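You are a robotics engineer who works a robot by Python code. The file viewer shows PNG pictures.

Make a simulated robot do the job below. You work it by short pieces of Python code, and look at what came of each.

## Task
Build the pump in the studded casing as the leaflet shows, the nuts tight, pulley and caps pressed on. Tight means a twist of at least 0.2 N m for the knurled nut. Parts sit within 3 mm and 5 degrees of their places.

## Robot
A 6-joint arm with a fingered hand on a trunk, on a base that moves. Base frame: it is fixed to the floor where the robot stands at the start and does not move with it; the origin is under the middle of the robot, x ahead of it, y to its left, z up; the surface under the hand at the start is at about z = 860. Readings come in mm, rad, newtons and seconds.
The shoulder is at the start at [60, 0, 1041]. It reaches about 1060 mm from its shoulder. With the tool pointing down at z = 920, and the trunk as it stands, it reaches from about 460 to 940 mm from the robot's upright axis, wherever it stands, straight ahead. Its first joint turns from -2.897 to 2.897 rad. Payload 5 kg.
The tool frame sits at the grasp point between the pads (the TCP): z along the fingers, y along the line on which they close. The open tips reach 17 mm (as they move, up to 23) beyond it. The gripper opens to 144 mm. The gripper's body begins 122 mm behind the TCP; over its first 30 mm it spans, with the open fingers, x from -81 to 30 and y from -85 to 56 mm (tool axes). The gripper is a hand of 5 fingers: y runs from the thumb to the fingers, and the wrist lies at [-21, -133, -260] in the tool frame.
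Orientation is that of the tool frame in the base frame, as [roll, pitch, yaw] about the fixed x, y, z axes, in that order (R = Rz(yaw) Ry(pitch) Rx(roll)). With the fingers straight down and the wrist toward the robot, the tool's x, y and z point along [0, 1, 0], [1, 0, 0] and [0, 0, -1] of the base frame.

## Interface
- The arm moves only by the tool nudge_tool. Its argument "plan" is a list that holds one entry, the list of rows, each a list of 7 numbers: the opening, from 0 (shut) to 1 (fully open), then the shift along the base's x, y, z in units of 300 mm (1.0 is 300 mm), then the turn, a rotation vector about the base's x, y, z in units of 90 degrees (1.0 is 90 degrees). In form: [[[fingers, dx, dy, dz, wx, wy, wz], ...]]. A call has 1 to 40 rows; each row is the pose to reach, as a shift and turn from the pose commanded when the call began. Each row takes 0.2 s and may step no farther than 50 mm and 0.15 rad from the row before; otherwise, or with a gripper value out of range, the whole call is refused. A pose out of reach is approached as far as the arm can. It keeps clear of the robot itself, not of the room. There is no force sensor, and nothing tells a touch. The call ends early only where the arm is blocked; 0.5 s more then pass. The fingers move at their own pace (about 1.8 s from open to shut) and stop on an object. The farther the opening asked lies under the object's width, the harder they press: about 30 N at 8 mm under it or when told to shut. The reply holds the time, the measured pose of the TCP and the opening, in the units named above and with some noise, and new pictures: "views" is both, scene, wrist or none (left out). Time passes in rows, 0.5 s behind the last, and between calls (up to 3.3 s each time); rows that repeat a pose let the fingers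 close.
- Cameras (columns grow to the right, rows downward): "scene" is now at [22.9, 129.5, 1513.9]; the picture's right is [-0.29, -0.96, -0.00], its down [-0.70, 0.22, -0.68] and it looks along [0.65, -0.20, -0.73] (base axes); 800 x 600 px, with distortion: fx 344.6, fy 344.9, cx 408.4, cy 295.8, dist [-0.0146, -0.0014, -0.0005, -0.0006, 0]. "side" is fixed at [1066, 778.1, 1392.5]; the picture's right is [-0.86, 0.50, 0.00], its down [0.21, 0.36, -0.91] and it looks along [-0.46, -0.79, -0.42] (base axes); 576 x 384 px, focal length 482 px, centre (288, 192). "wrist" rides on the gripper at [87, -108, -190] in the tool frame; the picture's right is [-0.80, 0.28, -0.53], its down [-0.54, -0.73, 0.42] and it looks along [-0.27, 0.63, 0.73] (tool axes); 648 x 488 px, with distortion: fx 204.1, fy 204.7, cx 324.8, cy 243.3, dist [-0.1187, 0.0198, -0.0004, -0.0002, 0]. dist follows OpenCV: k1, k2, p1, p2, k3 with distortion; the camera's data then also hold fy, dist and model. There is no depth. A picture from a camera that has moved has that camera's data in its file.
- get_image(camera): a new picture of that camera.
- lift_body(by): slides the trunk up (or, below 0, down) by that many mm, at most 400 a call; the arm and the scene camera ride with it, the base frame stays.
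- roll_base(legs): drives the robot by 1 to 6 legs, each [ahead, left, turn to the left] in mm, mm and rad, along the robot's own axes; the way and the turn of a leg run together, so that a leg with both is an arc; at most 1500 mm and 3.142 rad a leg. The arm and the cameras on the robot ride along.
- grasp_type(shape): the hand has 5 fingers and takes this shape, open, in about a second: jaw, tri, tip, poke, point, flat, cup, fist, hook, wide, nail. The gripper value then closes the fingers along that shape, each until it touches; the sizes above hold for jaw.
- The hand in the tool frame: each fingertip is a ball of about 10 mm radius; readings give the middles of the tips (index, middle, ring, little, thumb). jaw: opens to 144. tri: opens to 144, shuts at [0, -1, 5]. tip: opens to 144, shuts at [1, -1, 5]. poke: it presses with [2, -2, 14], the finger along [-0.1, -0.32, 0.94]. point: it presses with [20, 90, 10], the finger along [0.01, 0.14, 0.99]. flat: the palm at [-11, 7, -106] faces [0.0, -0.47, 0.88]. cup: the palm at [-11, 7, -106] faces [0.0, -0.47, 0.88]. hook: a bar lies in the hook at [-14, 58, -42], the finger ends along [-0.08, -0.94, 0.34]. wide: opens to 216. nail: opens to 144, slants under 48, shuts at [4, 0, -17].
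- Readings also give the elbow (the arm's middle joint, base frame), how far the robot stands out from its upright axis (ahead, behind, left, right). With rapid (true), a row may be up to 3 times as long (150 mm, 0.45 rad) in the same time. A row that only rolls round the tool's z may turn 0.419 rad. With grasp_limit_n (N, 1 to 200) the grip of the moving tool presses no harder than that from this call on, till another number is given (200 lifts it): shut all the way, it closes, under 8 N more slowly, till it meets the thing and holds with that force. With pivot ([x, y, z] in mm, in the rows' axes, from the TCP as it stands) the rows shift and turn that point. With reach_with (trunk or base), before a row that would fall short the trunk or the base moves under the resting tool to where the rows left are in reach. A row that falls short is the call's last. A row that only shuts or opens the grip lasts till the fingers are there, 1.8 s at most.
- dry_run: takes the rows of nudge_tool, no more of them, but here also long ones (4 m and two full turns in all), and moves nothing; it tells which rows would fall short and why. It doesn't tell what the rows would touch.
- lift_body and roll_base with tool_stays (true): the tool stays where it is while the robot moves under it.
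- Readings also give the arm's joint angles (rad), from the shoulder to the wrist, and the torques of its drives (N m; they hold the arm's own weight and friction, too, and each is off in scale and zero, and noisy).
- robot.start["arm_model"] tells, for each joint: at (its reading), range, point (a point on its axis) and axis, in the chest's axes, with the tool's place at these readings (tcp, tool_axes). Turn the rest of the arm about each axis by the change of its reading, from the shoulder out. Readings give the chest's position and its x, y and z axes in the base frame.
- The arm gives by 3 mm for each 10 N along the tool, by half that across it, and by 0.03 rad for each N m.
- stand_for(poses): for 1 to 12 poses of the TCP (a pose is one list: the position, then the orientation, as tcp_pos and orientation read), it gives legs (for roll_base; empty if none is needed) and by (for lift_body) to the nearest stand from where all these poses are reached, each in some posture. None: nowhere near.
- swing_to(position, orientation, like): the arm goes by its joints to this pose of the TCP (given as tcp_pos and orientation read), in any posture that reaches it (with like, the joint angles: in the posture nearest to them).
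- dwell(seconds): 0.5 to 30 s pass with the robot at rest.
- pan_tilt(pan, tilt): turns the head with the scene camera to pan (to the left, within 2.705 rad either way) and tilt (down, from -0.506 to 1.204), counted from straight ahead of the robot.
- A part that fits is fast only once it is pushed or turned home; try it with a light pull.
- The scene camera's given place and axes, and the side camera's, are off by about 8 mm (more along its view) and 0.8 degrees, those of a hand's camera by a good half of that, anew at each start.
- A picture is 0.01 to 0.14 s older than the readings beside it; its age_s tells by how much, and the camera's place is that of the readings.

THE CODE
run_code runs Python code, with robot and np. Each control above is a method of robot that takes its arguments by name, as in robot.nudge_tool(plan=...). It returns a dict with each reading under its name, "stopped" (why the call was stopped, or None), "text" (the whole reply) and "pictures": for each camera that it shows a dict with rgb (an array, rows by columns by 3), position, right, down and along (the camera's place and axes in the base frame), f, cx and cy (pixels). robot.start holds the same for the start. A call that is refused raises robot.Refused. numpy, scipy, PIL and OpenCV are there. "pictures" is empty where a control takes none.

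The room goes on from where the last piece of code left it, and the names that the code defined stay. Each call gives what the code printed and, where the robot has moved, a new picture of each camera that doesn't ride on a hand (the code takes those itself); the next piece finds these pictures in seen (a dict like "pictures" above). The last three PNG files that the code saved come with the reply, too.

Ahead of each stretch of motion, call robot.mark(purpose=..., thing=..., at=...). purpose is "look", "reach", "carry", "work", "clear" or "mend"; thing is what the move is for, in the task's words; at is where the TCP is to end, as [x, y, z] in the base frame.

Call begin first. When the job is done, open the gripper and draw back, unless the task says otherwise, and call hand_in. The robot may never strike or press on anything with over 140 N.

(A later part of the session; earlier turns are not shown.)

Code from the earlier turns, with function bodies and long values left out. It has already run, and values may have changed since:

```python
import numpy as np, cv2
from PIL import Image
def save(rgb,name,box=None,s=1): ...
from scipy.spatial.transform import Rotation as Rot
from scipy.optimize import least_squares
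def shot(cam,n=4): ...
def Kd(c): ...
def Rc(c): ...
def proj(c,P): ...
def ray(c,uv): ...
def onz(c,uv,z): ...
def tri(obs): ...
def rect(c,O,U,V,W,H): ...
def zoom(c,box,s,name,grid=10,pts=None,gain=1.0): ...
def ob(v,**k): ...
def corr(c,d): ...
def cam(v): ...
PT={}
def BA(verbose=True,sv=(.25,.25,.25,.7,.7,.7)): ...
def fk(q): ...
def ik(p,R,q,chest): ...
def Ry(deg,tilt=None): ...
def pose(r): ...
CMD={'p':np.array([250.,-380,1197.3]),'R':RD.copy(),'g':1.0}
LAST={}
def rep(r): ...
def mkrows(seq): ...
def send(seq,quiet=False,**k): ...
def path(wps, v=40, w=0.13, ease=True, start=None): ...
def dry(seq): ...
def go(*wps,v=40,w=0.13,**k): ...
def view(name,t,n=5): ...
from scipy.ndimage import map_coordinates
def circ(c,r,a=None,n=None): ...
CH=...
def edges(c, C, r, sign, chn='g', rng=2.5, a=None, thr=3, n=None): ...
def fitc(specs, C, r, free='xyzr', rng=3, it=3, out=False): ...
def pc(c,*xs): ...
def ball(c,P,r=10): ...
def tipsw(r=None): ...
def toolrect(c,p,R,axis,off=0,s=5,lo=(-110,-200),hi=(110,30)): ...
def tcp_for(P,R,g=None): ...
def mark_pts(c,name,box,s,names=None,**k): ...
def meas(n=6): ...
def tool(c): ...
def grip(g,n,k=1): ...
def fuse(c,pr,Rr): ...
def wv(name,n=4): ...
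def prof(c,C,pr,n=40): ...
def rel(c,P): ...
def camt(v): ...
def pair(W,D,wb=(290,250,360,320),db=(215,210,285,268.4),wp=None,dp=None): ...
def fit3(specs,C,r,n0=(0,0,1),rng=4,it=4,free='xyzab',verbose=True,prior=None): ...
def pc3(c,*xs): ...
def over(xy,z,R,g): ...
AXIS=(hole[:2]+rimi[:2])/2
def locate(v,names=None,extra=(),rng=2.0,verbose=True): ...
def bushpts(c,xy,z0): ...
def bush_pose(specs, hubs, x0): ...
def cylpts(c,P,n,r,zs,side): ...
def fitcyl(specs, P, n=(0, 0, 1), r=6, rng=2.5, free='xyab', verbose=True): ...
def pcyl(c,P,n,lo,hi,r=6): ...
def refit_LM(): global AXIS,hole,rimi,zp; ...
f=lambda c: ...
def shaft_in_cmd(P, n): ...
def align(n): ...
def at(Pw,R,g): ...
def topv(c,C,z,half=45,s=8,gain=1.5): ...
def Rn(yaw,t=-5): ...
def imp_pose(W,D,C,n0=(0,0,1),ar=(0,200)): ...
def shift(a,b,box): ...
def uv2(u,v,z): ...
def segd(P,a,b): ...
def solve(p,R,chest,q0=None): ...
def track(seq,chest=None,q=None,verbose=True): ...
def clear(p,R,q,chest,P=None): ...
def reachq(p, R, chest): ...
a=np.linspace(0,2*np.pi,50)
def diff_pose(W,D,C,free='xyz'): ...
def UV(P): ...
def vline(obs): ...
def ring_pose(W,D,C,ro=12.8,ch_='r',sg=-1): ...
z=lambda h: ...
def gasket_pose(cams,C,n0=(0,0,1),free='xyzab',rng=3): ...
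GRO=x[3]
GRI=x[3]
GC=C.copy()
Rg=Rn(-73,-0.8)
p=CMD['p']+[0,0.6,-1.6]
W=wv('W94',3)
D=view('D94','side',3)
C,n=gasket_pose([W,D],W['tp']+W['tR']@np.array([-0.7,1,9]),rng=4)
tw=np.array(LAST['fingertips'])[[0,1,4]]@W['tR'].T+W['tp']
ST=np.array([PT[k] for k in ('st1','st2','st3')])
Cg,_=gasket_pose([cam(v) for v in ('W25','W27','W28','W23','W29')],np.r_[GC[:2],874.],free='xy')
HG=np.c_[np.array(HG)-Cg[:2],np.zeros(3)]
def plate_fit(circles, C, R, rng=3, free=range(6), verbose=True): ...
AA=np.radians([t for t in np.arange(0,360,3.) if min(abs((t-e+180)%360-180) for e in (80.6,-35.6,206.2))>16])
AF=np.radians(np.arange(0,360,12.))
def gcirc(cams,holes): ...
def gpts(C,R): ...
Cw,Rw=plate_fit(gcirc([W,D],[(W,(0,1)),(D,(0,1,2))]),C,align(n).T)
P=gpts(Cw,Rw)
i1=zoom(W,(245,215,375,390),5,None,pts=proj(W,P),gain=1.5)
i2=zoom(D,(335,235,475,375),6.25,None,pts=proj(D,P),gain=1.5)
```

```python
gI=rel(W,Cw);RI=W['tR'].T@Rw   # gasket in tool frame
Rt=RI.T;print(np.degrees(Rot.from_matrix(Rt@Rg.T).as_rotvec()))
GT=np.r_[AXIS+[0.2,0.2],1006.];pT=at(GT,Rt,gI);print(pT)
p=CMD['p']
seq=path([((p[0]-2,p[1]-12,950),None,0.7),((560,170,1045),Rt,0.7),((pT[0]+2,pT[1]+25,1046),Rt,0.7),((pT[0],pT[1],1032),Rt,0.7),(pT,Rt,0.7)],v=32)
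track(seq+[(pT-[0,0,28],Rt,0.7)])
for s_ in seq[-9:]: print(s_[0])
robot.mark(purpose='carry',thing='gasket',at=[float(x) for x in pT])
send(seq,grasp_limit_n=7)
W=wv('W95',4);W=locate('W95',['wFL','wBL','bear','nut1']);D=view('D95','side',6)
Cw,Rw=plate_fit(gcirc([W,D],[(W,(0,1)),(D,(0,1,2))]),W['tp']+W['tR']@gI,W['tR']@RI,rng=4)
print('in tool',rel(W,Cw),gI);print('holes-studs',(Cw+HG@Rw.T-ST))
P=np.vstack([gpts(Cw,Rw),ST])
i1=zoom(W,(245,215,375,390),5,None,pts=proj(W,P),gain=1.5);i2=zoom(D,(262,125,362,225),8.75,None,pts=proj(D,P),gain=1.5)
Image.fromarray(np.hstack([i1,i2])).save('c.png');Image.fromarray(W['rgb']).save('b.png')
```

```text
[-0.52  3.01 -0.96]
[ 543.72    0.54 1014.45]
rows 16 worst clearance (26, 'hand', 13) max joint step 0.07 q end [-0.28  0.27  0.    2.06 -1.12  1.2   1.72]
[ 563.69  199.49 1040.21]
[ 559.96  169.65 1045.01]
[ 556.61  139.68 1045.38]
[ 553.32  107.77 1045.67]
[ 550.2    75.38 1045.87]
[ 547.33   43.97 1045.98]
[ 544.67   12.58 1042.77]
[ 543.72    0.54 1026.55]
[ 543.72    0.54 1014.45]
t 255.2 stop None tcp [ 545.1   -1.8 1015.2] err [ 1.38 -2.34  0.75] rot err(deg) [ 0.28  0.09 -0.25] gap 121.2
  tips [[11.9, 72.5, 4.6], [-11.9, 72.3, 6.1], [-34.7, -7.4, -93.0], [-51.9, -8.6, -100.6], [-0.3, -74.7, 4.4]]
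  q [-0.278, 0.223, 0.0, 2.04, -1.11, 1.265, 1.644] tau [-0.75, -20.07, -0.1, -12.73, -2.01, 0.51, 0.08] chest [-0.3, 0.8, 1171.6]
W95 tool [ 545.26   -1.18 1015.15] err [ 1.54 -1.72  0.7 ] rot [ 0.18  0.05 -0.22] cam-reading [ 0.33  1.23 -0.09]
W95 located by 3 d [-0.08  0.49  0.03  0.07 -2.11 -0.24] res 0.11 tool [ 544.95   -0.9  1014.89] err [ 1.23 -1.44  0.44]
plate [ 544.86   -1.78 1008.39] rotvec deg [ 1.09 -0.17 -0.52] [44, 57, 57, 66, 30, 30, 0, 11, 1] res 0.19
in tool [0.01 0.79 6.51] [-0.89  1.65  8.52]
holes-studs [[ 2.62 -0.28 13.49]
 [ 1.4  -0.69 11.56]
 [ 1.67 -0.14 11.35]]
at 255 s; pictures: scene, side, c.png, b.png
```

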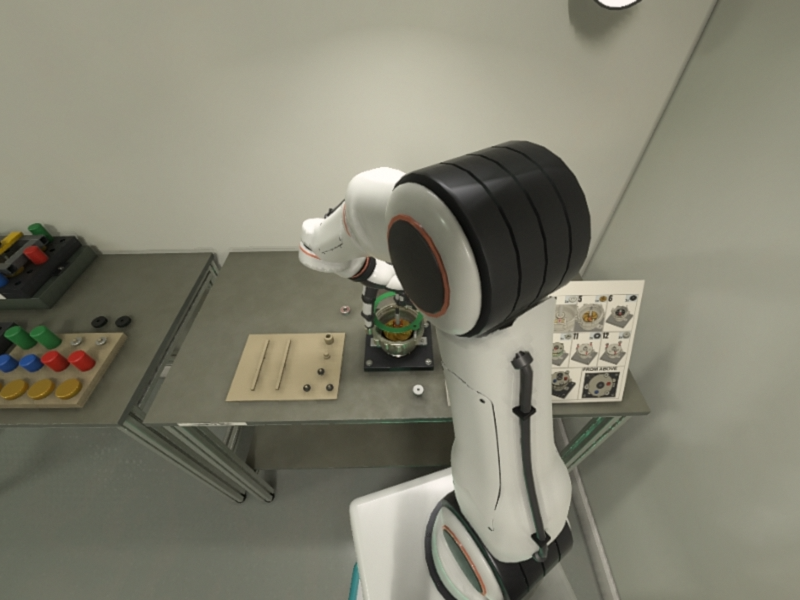

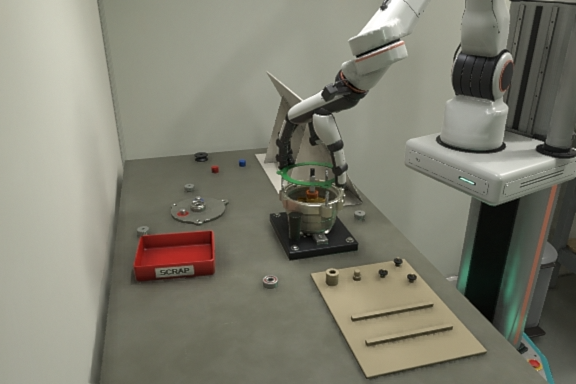

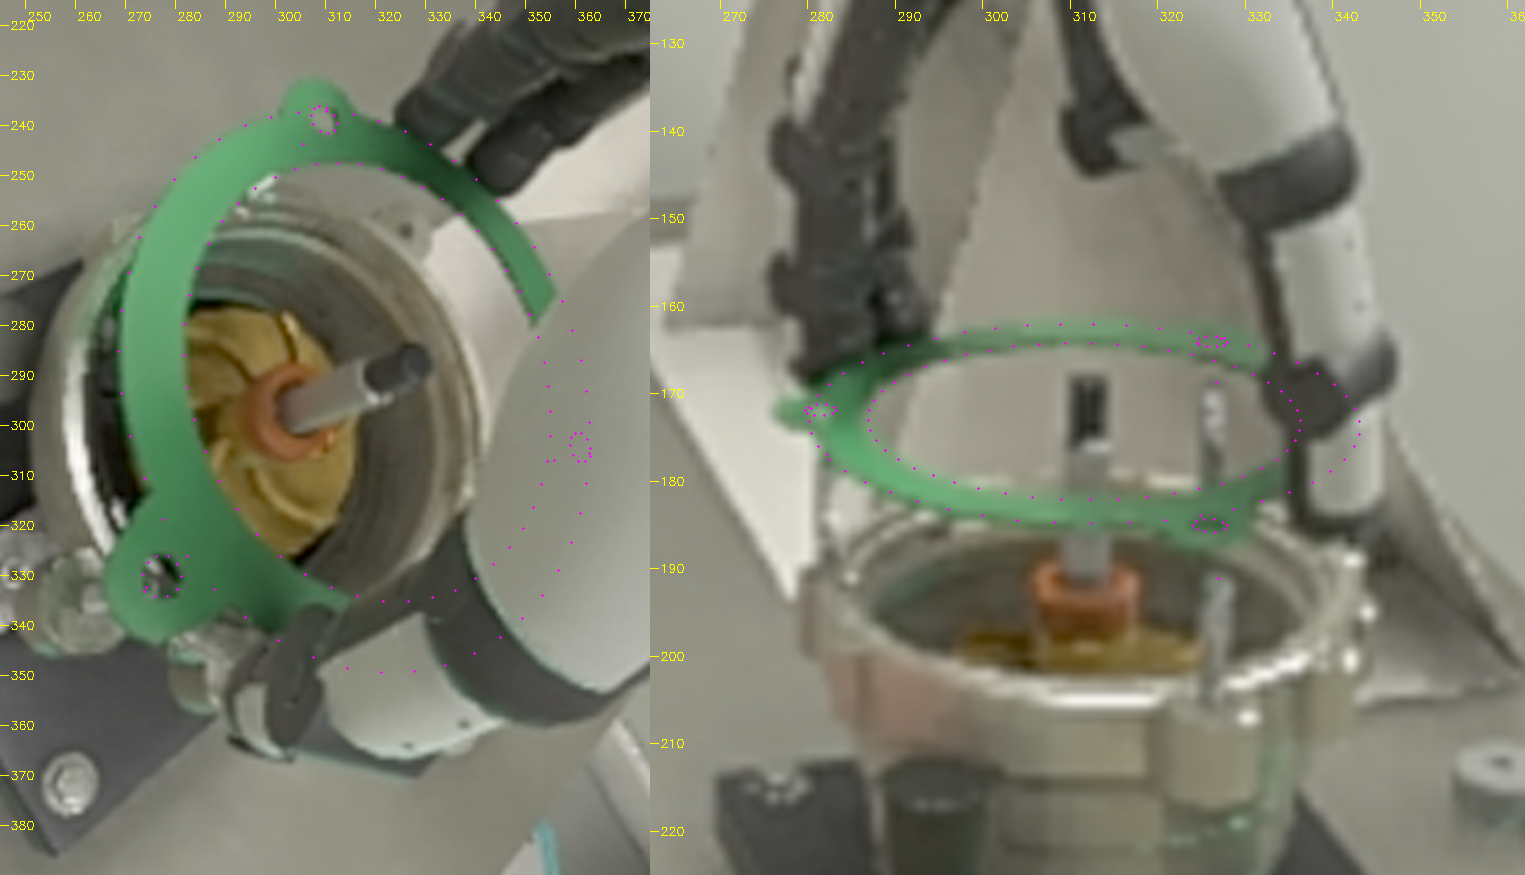

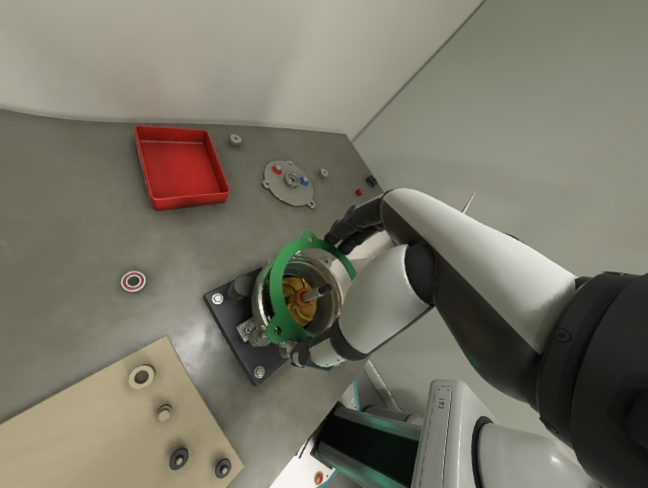

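```python
S=view('S95','scene',6);S=locate('S95',['wFL','wFR','nut1','bear'],rng=2.5)
def wonly(W,C,R): 
    c,r=plate_fit(gcirc([W],[(W,(0,1))]),C,R,rng=2);print('   in tool',rel(W,c),np.degrees(Rot.from_matrix(W['tR'].T@r@RI.T).as_rotvec()));return c,r
c1,r1=wonly(W,Cw,Rw)
W4_=cam('W94');wonly(W4_,W4_['tp']+W4_['tR']@gI,W4_['tR']@RI)
W2_=cam('W92');c,r=plate_fit(gcirc([W2_],[(W2_,(0,1))]),GC,np.eye(3),rng=2)
C3,R3=plate_fit(gcirc([W,D,S],[(W,(0,1))]),Cw,Rw,rng=2);print('holes-studs',(C3+HG@R3.T-ST))
P=np.vstack([gpts(C3,R3),ST,ST-[0,0,10],ST-[0,0,20]])
i1=zoom(S,(360,280,435,345),11,None,pts=proj(S,P),gain=1.4)
i2=zoom(W,(250,310,300,355),715/45,None,pts=proj(W,P),gain=1.6)
Image.fromarray(np.hstack([i1[:714],i2[:714]])).save('a.png')
```

```text
S95 located by 4 d [ 0.09  0.06 -2.63  0.99  0.19  0.06] res 0.2
plate [ 544.87   -1.78 1008.29] rotvec deg [ 1.08 -0.45 -0.5 ] [44, 57, 30, 30] res 0.12
   in tool [0.03 0.79 6.62] [0.74 0.72 0.24]
plate [582.82 327.8  897.66] rotvec deg [ 1.02 -3.11  0.6 ] [49, 58, 30, 30] res 0.18
   in tool [-0.52  1.09  7.03] [0.37 0.26 0.19]
plate [582.75 327.72 871.82] rotvec deg [-0.6  -0.73  0.4 ] [50, 54, 30, 30] res 0.19
plate [ 545.15   -1.29 1009.19] rotvec deg [ 1.43 -0.05 -0.6 ] [44, 57, 57, 66, 55, 67, 30, 30] res 0.2
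holes-studs [[ 3.02  0.19 14.69]
 [ 1.64 -0.26 12.03]
 [ 1.92  0.43 12.11]]
at 255 s; pictures: a.png
```

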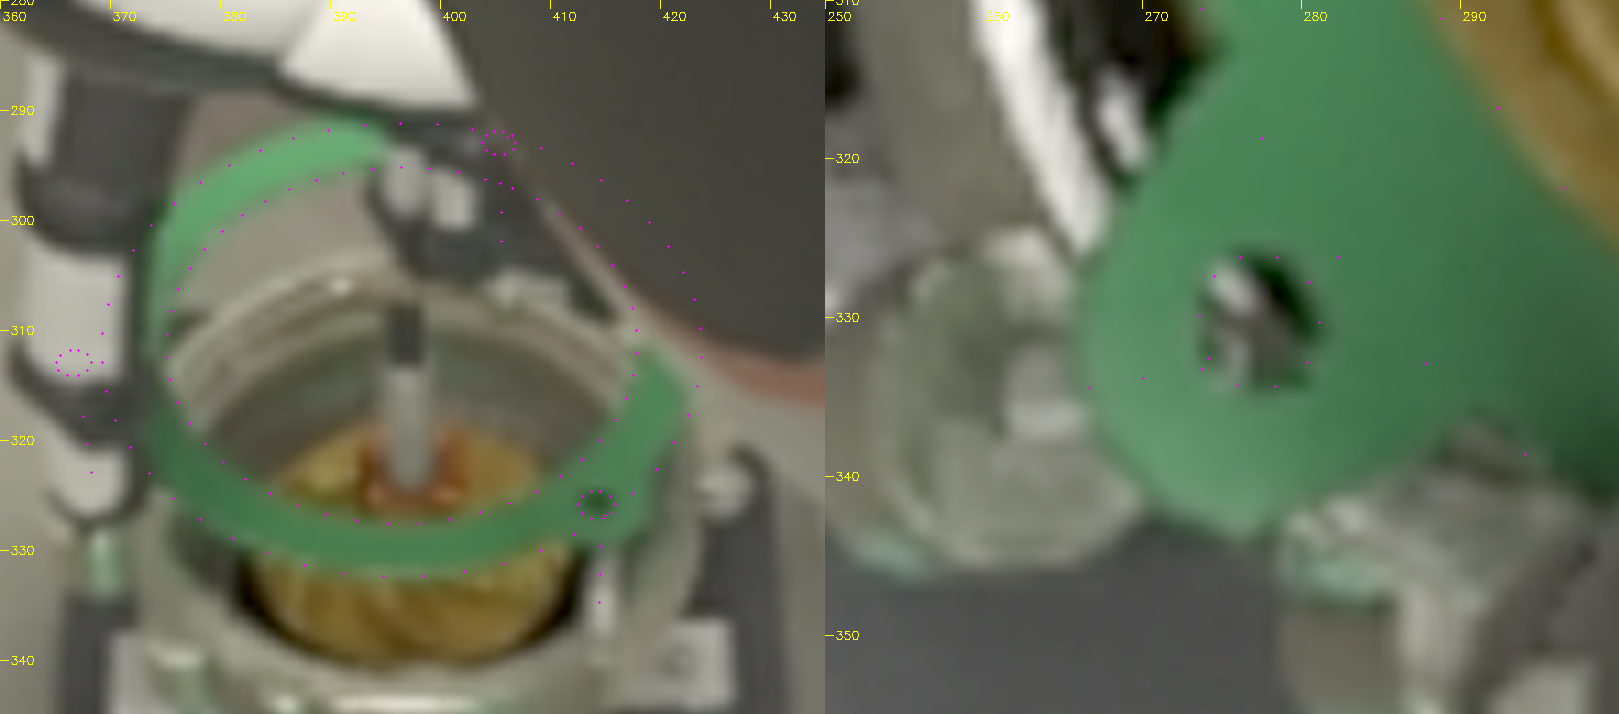

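```python
def place(Cnow,Rnow,Cgoal,Rgoal=np.eye(3)):
    dR=Rgoal@Rnow.T;off=np.array(W['tp'])-Cnow
    return CMD['p']+(Cgoal+dR@off-W['tp']),dR@CMD['R']
Cn=np.array([545.0,-1.6,1008.7]);Rn_=Rot.from_rotvec(np.radians([1.2,-0.2,-0.55])).as_matrix()
p1,R1=place(Cn,Rn_,np.array([542.9,-1.5,999.2]))
go((p1+[0,0,4],R1,0.7),(p1,R1,0.7),v=4,grasp_limit_n=7)
W=wv('W96',4);W=locate('W96',['wFL','wBL','bear','nut1']);D=view('D96','side',6);S=view('S96','scene',6);S=locate('S96',['wFL','wFR','nut1','bear'],rng=2.5)
gI=np.array([0,0.8,6.6])
C3,R3=plate_fit(gcirc([W,D,S],[(W,(0,1))]),W['tp']+W['tR']@gI,np.eye(3),rng=2.5);print('holes-studs',(C3+HG@R3.T-ST))
c1,r1=wonly(W,C3,R3);print('holes-studs',(c1+HG@r1.T-ST))
def gview(name):
    P=np.vstack([gpts(C3,R3),ST])
    o=[]
    for c,i,h in ((W,0,14),(W,1,12),(S,2,9)):
        u=proj(c,ST[i]).round();o.append(zoom(c,(u[0]-h,u[1]-h,u[0]+h,u[1]+h),250/h,None,pts=proj(c,P),gain=1.5,grid=5)[:499,:499])
    i2=zoom(D,(268,155,353,205),1497/85,None,pts=proj(D,ST),gain=1.4)[:,:1496]
    Image.fromarray(np.vstack([np.hstack(o)[:,:1496],i2])).save(name)
gview('b.png')
```

```text
t 256.3 stop None tcp [ 543.4    0.2 1006.8] err [ 1.76 -0.56  1.86] rot err(deg) [-0.11 -0.16 -0.14] gap 121.3
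  tips [[13.0, 73.4, 5.1], [-11.9, 72.3, 6.1], [-34.7, -7.4, -93.0], [-51.9, -8.6, -100.6], [-0.3, -74.7, 4.4]]
  q [-0.295, 0.241, 0.0, 2.053, -1.14, 1.264, 1.679] tau [0.12, -20.46, 0.23, -12.69, -1.98, 0.41, 0.08] chest [-0.3, 0.8, 1171.5]
W96 tool [ 542.98    0.58 1006.1 ] err [ 1.34 -0.19  1.17] rot [-0.13 -0.2  -0.16] cam-reading [-0.84  0.75 -1.39]
W96 located by 4 d [-0.12 -0.5  -0.12  0.11 -0.12  0.03] res 0.1 tool [ 543.45    0.45 1006.32] err [ 1.81 -0.31  1.39]
S96 located by 4 d [ 0.1   0.07 -2.36  1.    0.19  0.11] res 0.2
plate [ 543.33   -0.35 1000.9 ] rotvec deg [-0.25 -0.09  0.07] [47, 57, 59, 68, 51, 65, 30, 30] res 0.2
holes-studs [[0.36 1.29 4.33]
 [0.26 1.27 4.86]
 [0.43 0.7  4.58]]
plate [ 543.11   -0.71 1000.15] rotvec deg [-0.48 -0.39  0.15] [47, 57, 30, 30] res 0.19
   in tool [-0.29  0.84  6.23] [0.72 0.61 0.22]
holes-studs [[0.05 0.94 3.36]
 [0.07 0.98 4.53]
 [0.23 0.27 3.65]]
at 256 s; pictures: scene, side, b.png
```

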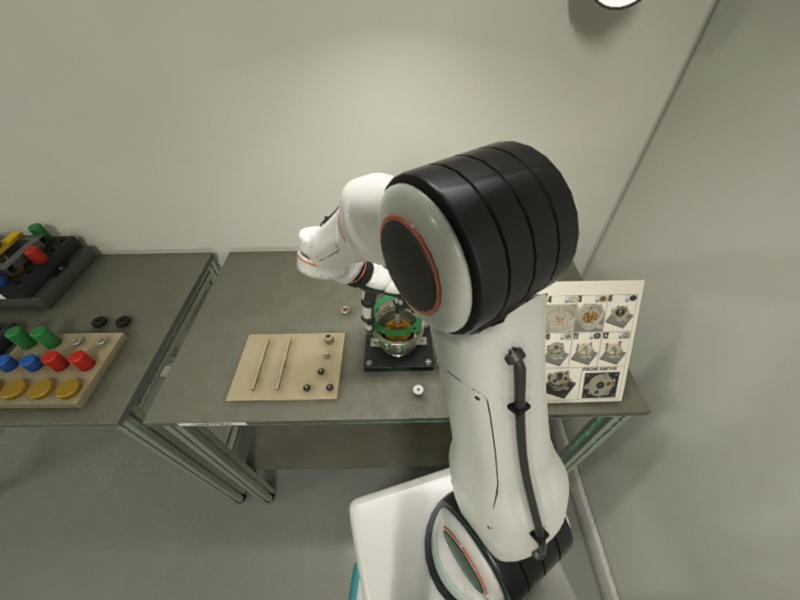

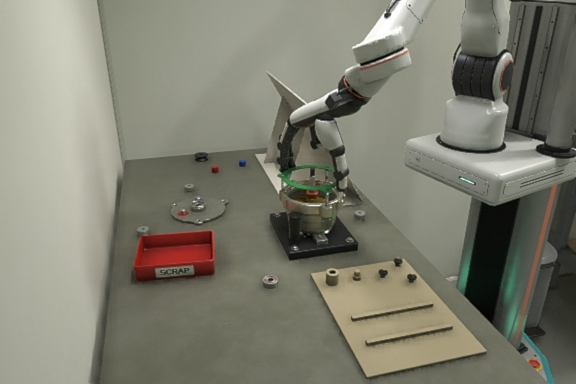

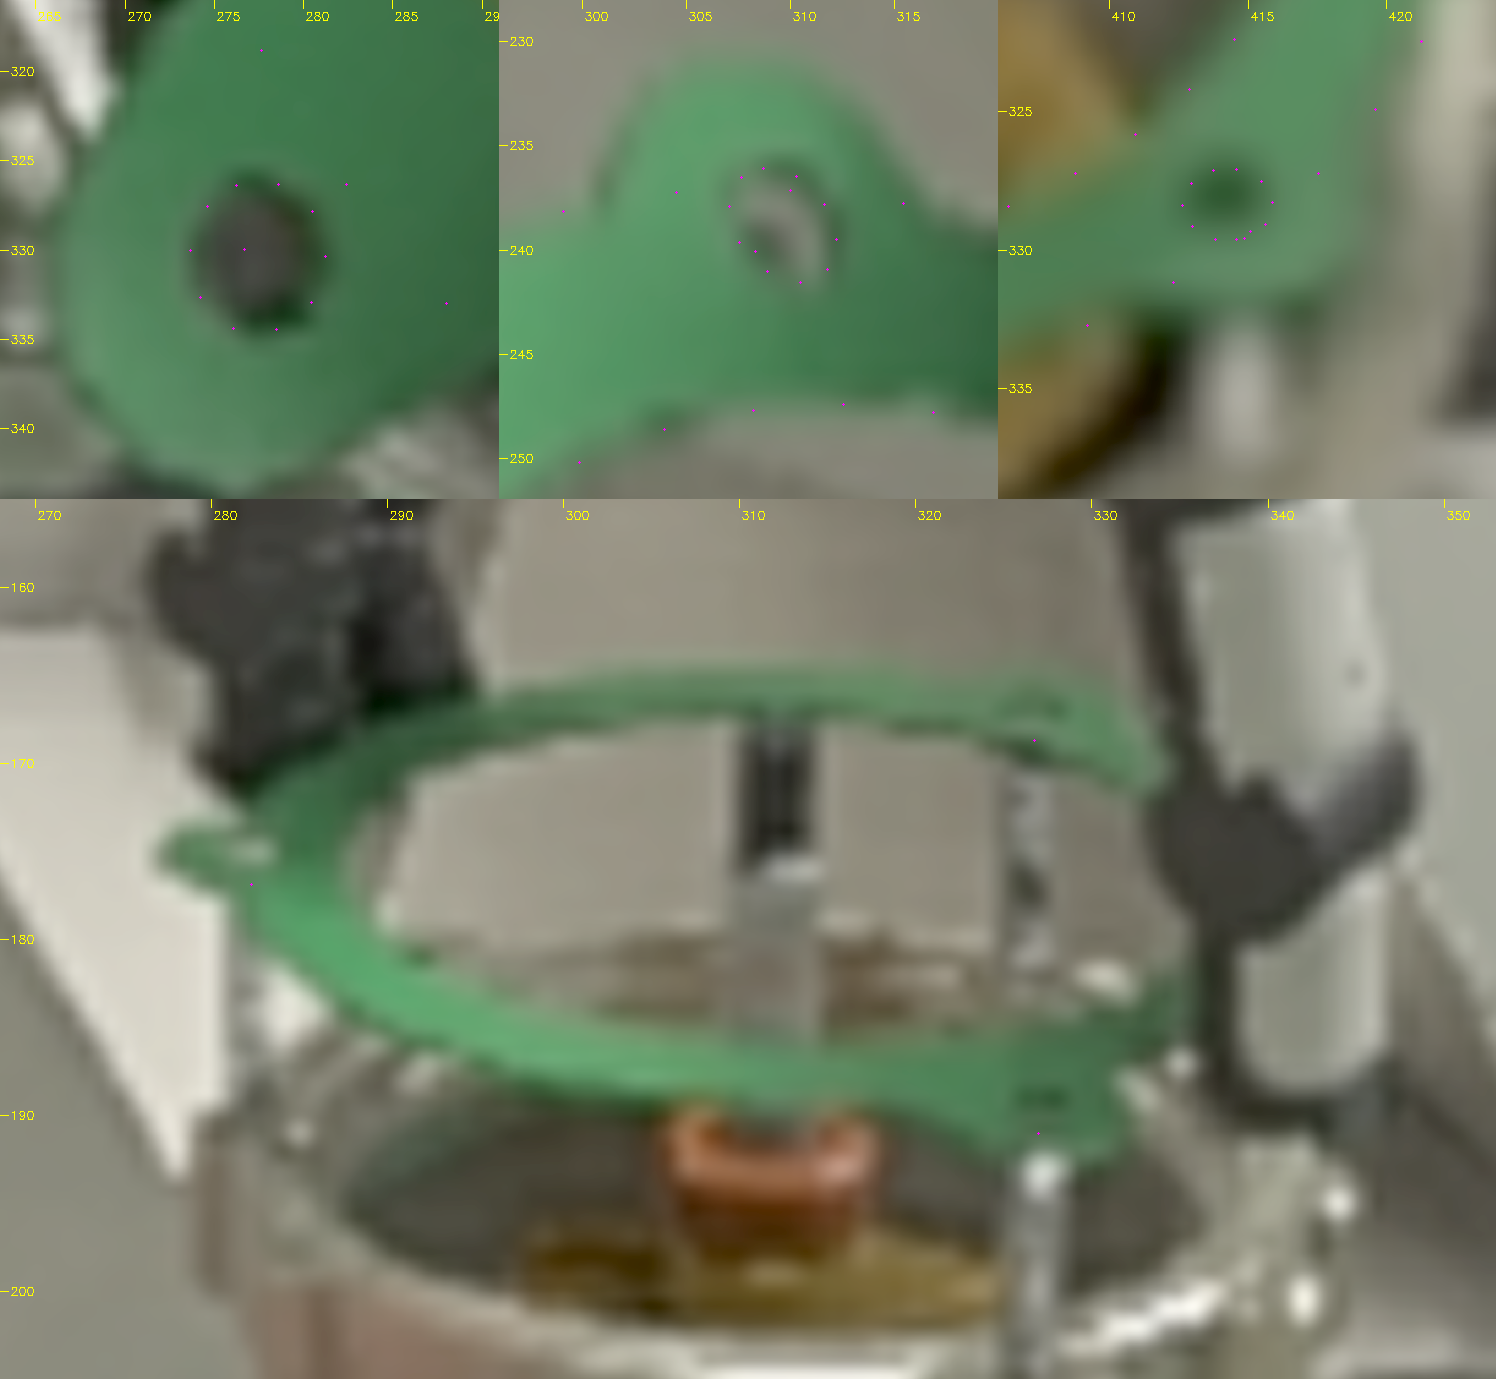

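```python
p1=CMD['p']+[-0.3,-1.0,0];R1=CMD['R']
send([(p1+[0,0,-z],R1,0.7) for z in (1,2.5,4.5,7,9.5,12)],grasp_limit_n=7)
W=wv('W97',4);W=locate('W97',['wFL','wBL','bear','nut1']);D=view('D97','side',6);S=view('S97','scene',6);S=locate('S97',['wFL','wFR','nut1','bear'],rng=2.5)
C3,R3=plate_fit(gcirc([W,D,S],[]),W['tp']+W['tR']@gI,np.eye(3),rng=3,free=range(5));print('holes-studs',(C3+HG@R3.T-ST),rel(W,C3))
gview('c.png')
```

```text
t 257.8 stop None tcp [543.4  -1.3 994.2] err [ 2.06 -1.06  1.26] rot err(deg) [-0.11 -0.16 -0.14] gap 122.0
  tips [[13.7, 72.0, 6.0], [-11.9, 72.3, 6.1], [-36.4, -6.3, -93.1], [-51.9, -8.6, -100.6], [-0.3, -74.7, 4.4]]
  q [-0.293, 0.262, 0.0, 2.061, -1.143, 1.239, 1.71] tau [-0.16, -19.88, 0.28, -12.76, -1.83, 0.47, -0.01] chest [-0.2, 0.8, 1171.5]
W97 tool [543.28  -0.78 993.92] err [ 1.94 -0.55  0.98] rot [-0.1  -0.18 -0.17] cam-reading [-0.24  1.03 -0.56]
W97 located by 4 d [-0.08  0.26 -0.51 -0.25  0.15 -0.22] res 0.1 tool [543.2   -0.25 994.12] err [ 1.86 -0.01  1.18]
S97 located by 4 d [ 0.12  0.05 -2.12  0.89  0.19  0.08] res 0.2
plate [542.91  -0.79 988.68] rotvec deg [-0.33  1.06  0.  ] [47, 57, 56, 65, 50, 71] res 0.19
holes-studs [[ 0.03  0.83 -8.23]
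 [-0.22  0.76 -8.33]
 [-0.02  0.33 -6.48]] [-0.1   0.28  5.46]
at 258 s; pictures: scene, side, c.png
```

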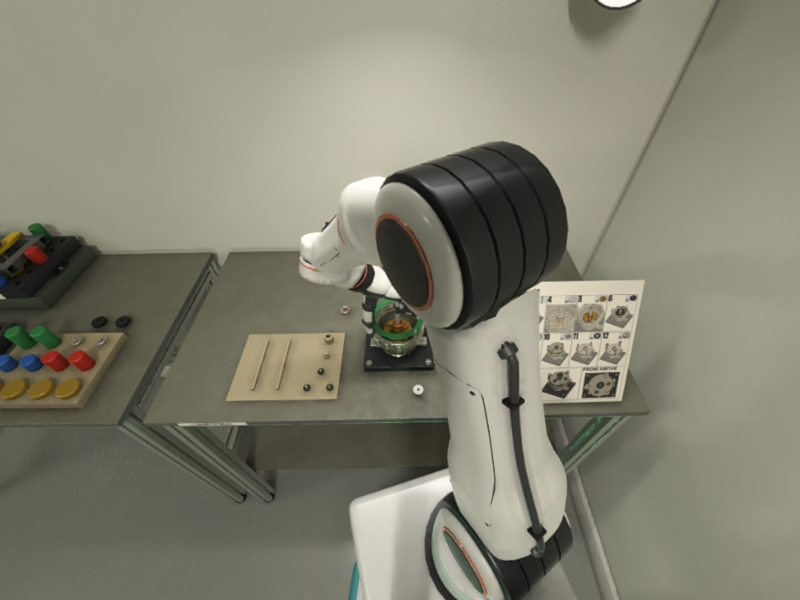

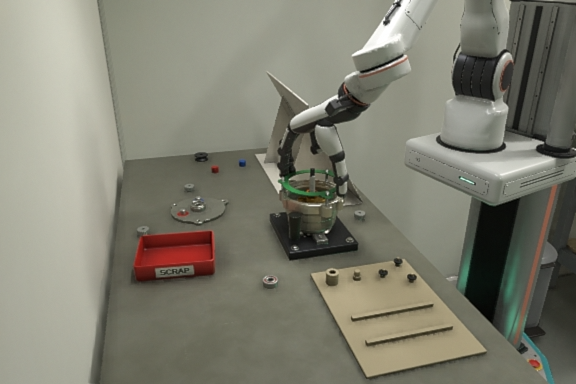

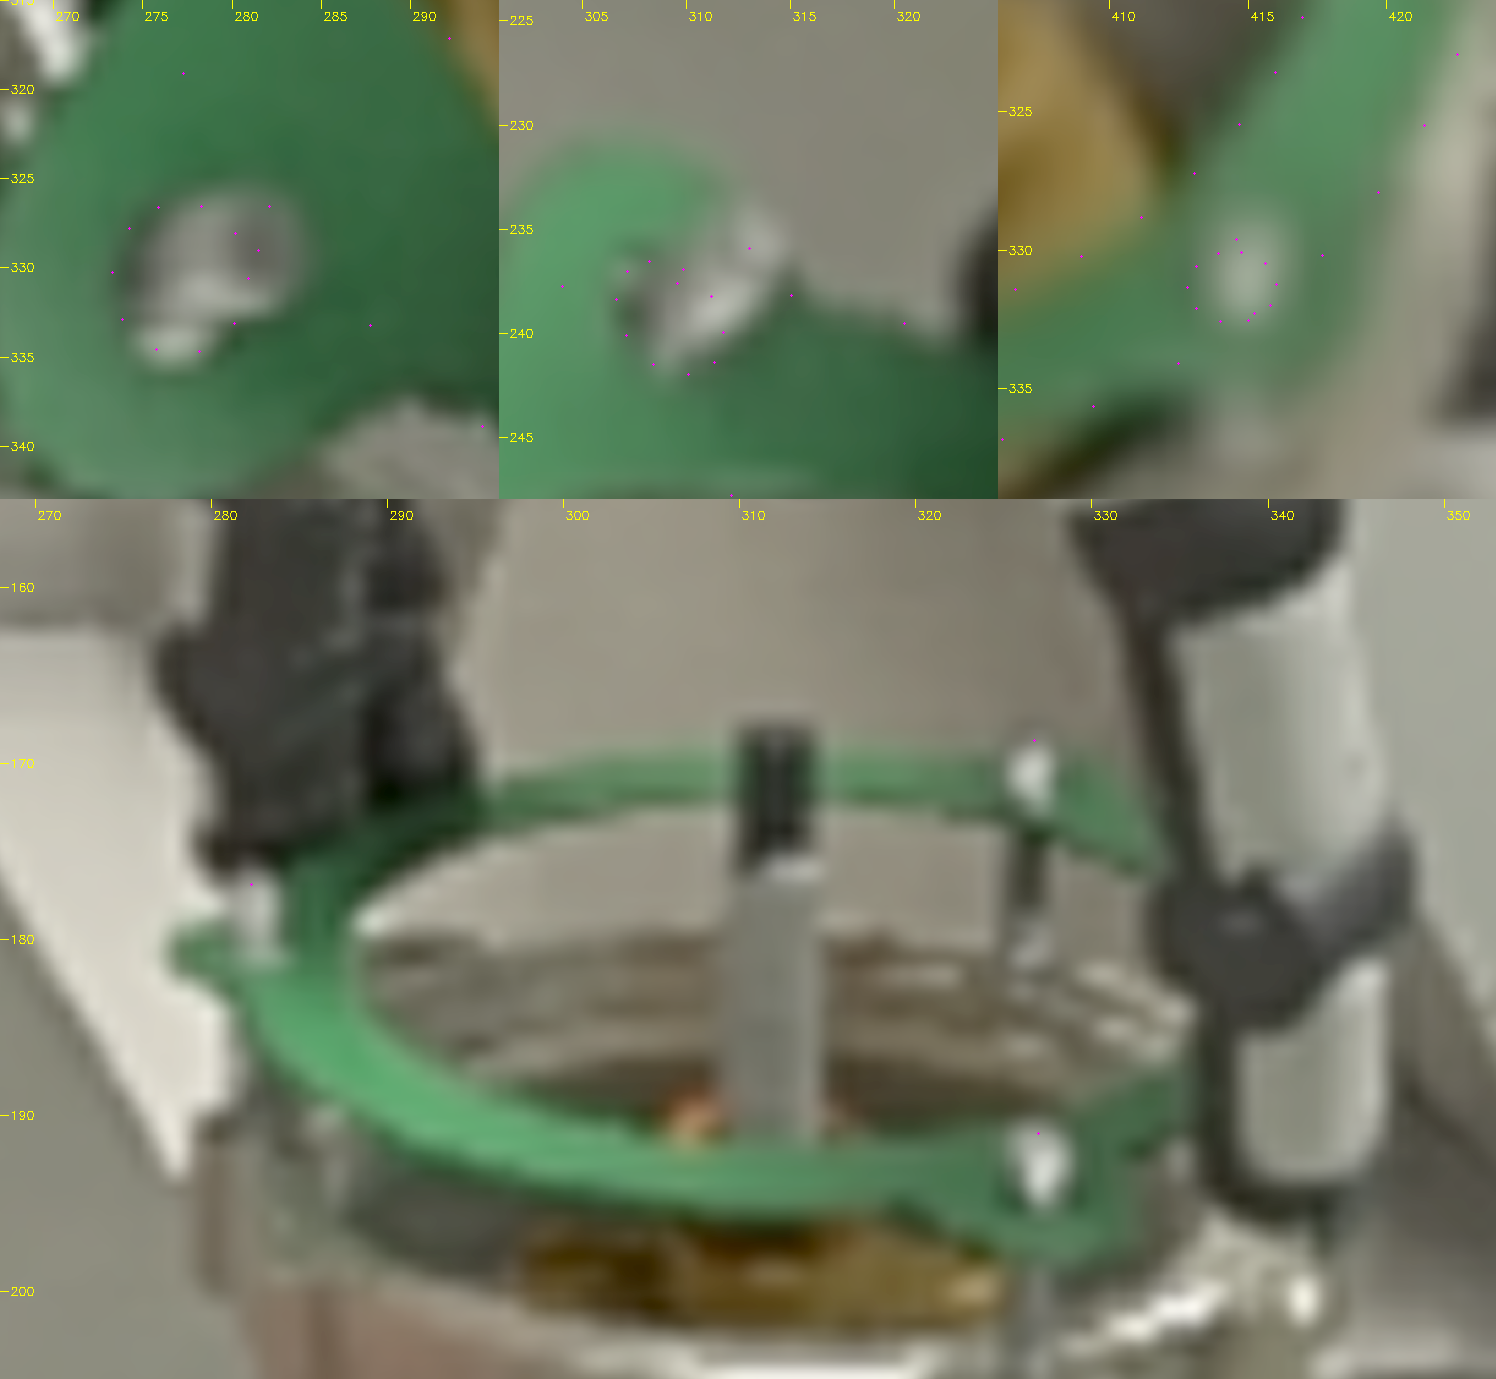

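```python
p1=CMD['p']+[0,-0.4,0]
send([(p1+[0,0,-z],R1,0.7) for z in (3,6,8.5)],grasp_limit_n=7,quiet=True)
robot.mark(purpose='clear',thing='gasket',at=[float(p1[0]),float(p1[1]),1050.])
send([(p1+[0,0,-8.5],R1,0.96),(p1+[0,0,-6],R1,0.96)])
W=wv('W98',3);W=locate('W98',['wFL','wBL','bear','nut1']);D=view('D98','side',3);S=view('S98','scene',3);S=locate('S98',['wFL','wFR','nut1','bear'],rng=2.5)
C3,R3=plate_fit(gcirc([W,D,S],[]),np.r_[AXIS,968.],np.eye(3),rng=3,free=range(5))
P=gpts(C3,R3)
i1=zoom(W,(245,215,375,390),5,None,pts=proj(W,P),gain=1.5);i2=zoom(D,(262,135,362,235),8.75,None,pts=proj(D,P),gain=1.5)
Image.fromarray(np.hstack([i1,i2])).save('a.png')
```

```text
t 260.7 stop None tcp [541.8  -0.4 989. ] err [0.46 0.24 2.06] rot err(deg) [-0.11 -0.16 -0.14] gap 133.4
  tips [[12.0, 78.4, 5.0], [-11.9, 80.0, 6.7], [-35.9, -10.6, -77.4], [-52.9, -11.4, -88.0], [0.4, -79.4, 2.9]]
  q [-0.295, 0.271, 0.0, 2.066, -1.145, 1.223, 1.73] tau [-0.4, -19.61, -0.1, -12.56, -1.81, 0.55, 0.0] chest [-0.3, 0.8, 1171.5]
W98 tool [542.16  -0.49 988.39] err [0.83 0.15 1.46] rot [-0.14 -0.14 -0.13] cam-reading [ 0.73 -0.18 -1.22]
W98 located by 4 d [-0.86  0.18  0.16 -0.26 -0.05  0.6 ] res 0.1 tool [542.58  -0.1  987.7 ] err [1.24 0.53 0.77]
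S98 located by 4 d [ 0.14 -0.01 -2.85  0.88  0.34  0.02] res 0.2
plate [542.64  -2.36 968.58] rotvec deg [0.63 0.34 0.  ] [54, 59, 60, 73, 67, 70] res 0.2
at 261 s; pictures: scene, side, a.png
```

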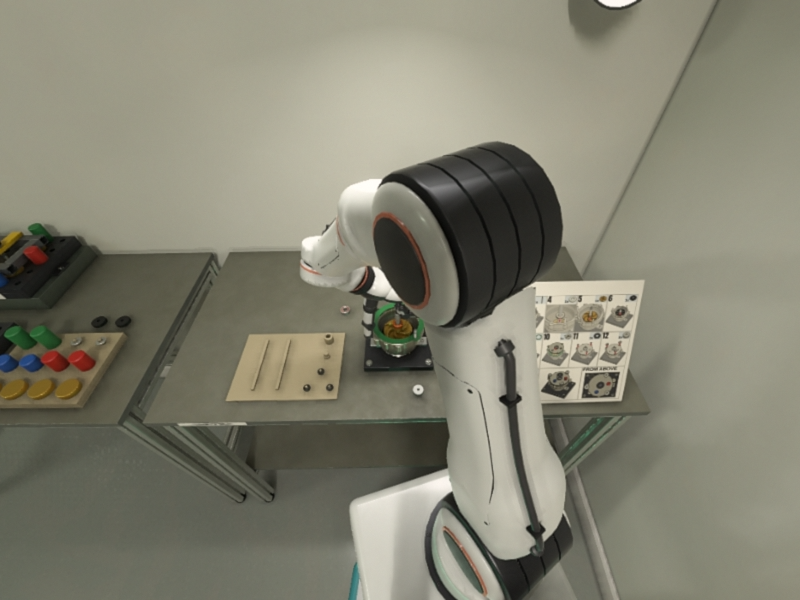

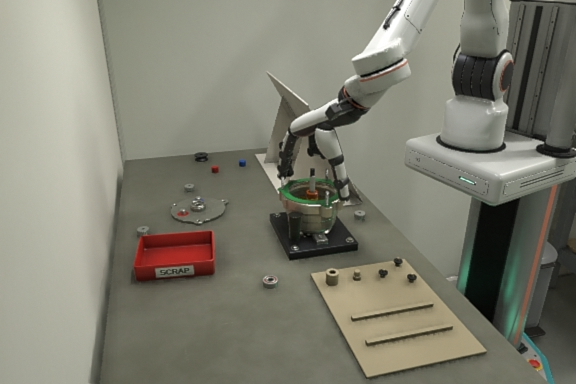

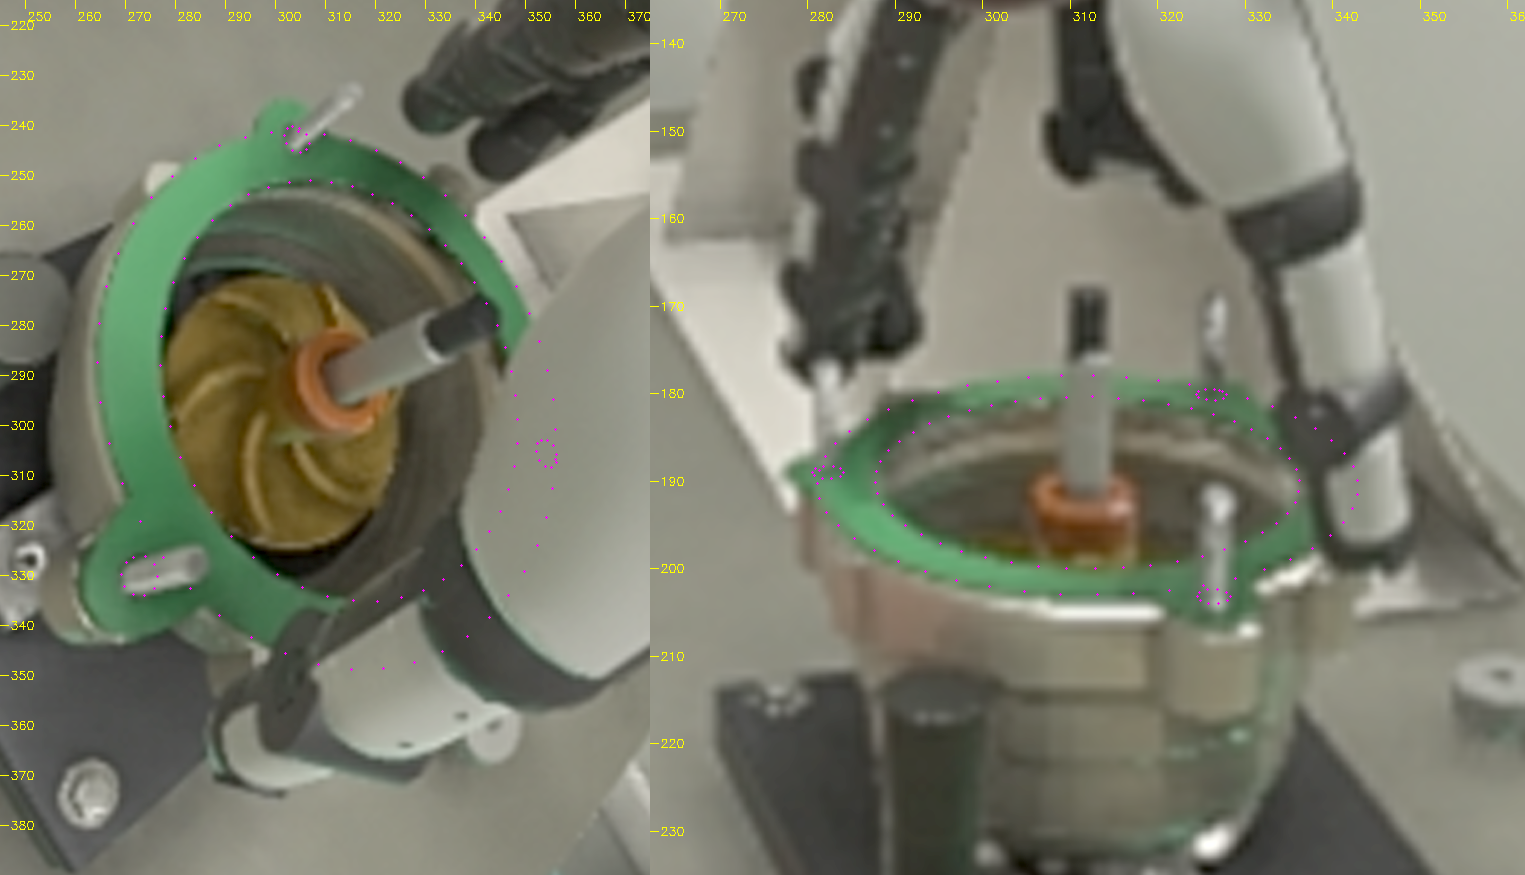

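```python
CV=np.array([714.,-250.,865.])
ims=[topv(cam(k),CV,865.,half=100,s=4,gain=1.1) for k in ('W65','W73','W95','D85b')]
Image.fromarray(np.vstack([np.hstack(ims[:2]),np.hstack(ims[2:])])).save('b.png')
c=cam('W73');i1=zoom(c,(0,330,270,488),5,None,gain=1.0,grid=20)
c=cam('D85b');i2=zoom(c,(165,190,232,228),1350/67,None,gain=1.2,grid=10)
Image.fromarray(np.vstack([i1[:,:1349],i2[:,:1349]])).save('c.png')
```

```text
at 261 s; pictures: b.png, c.png
```

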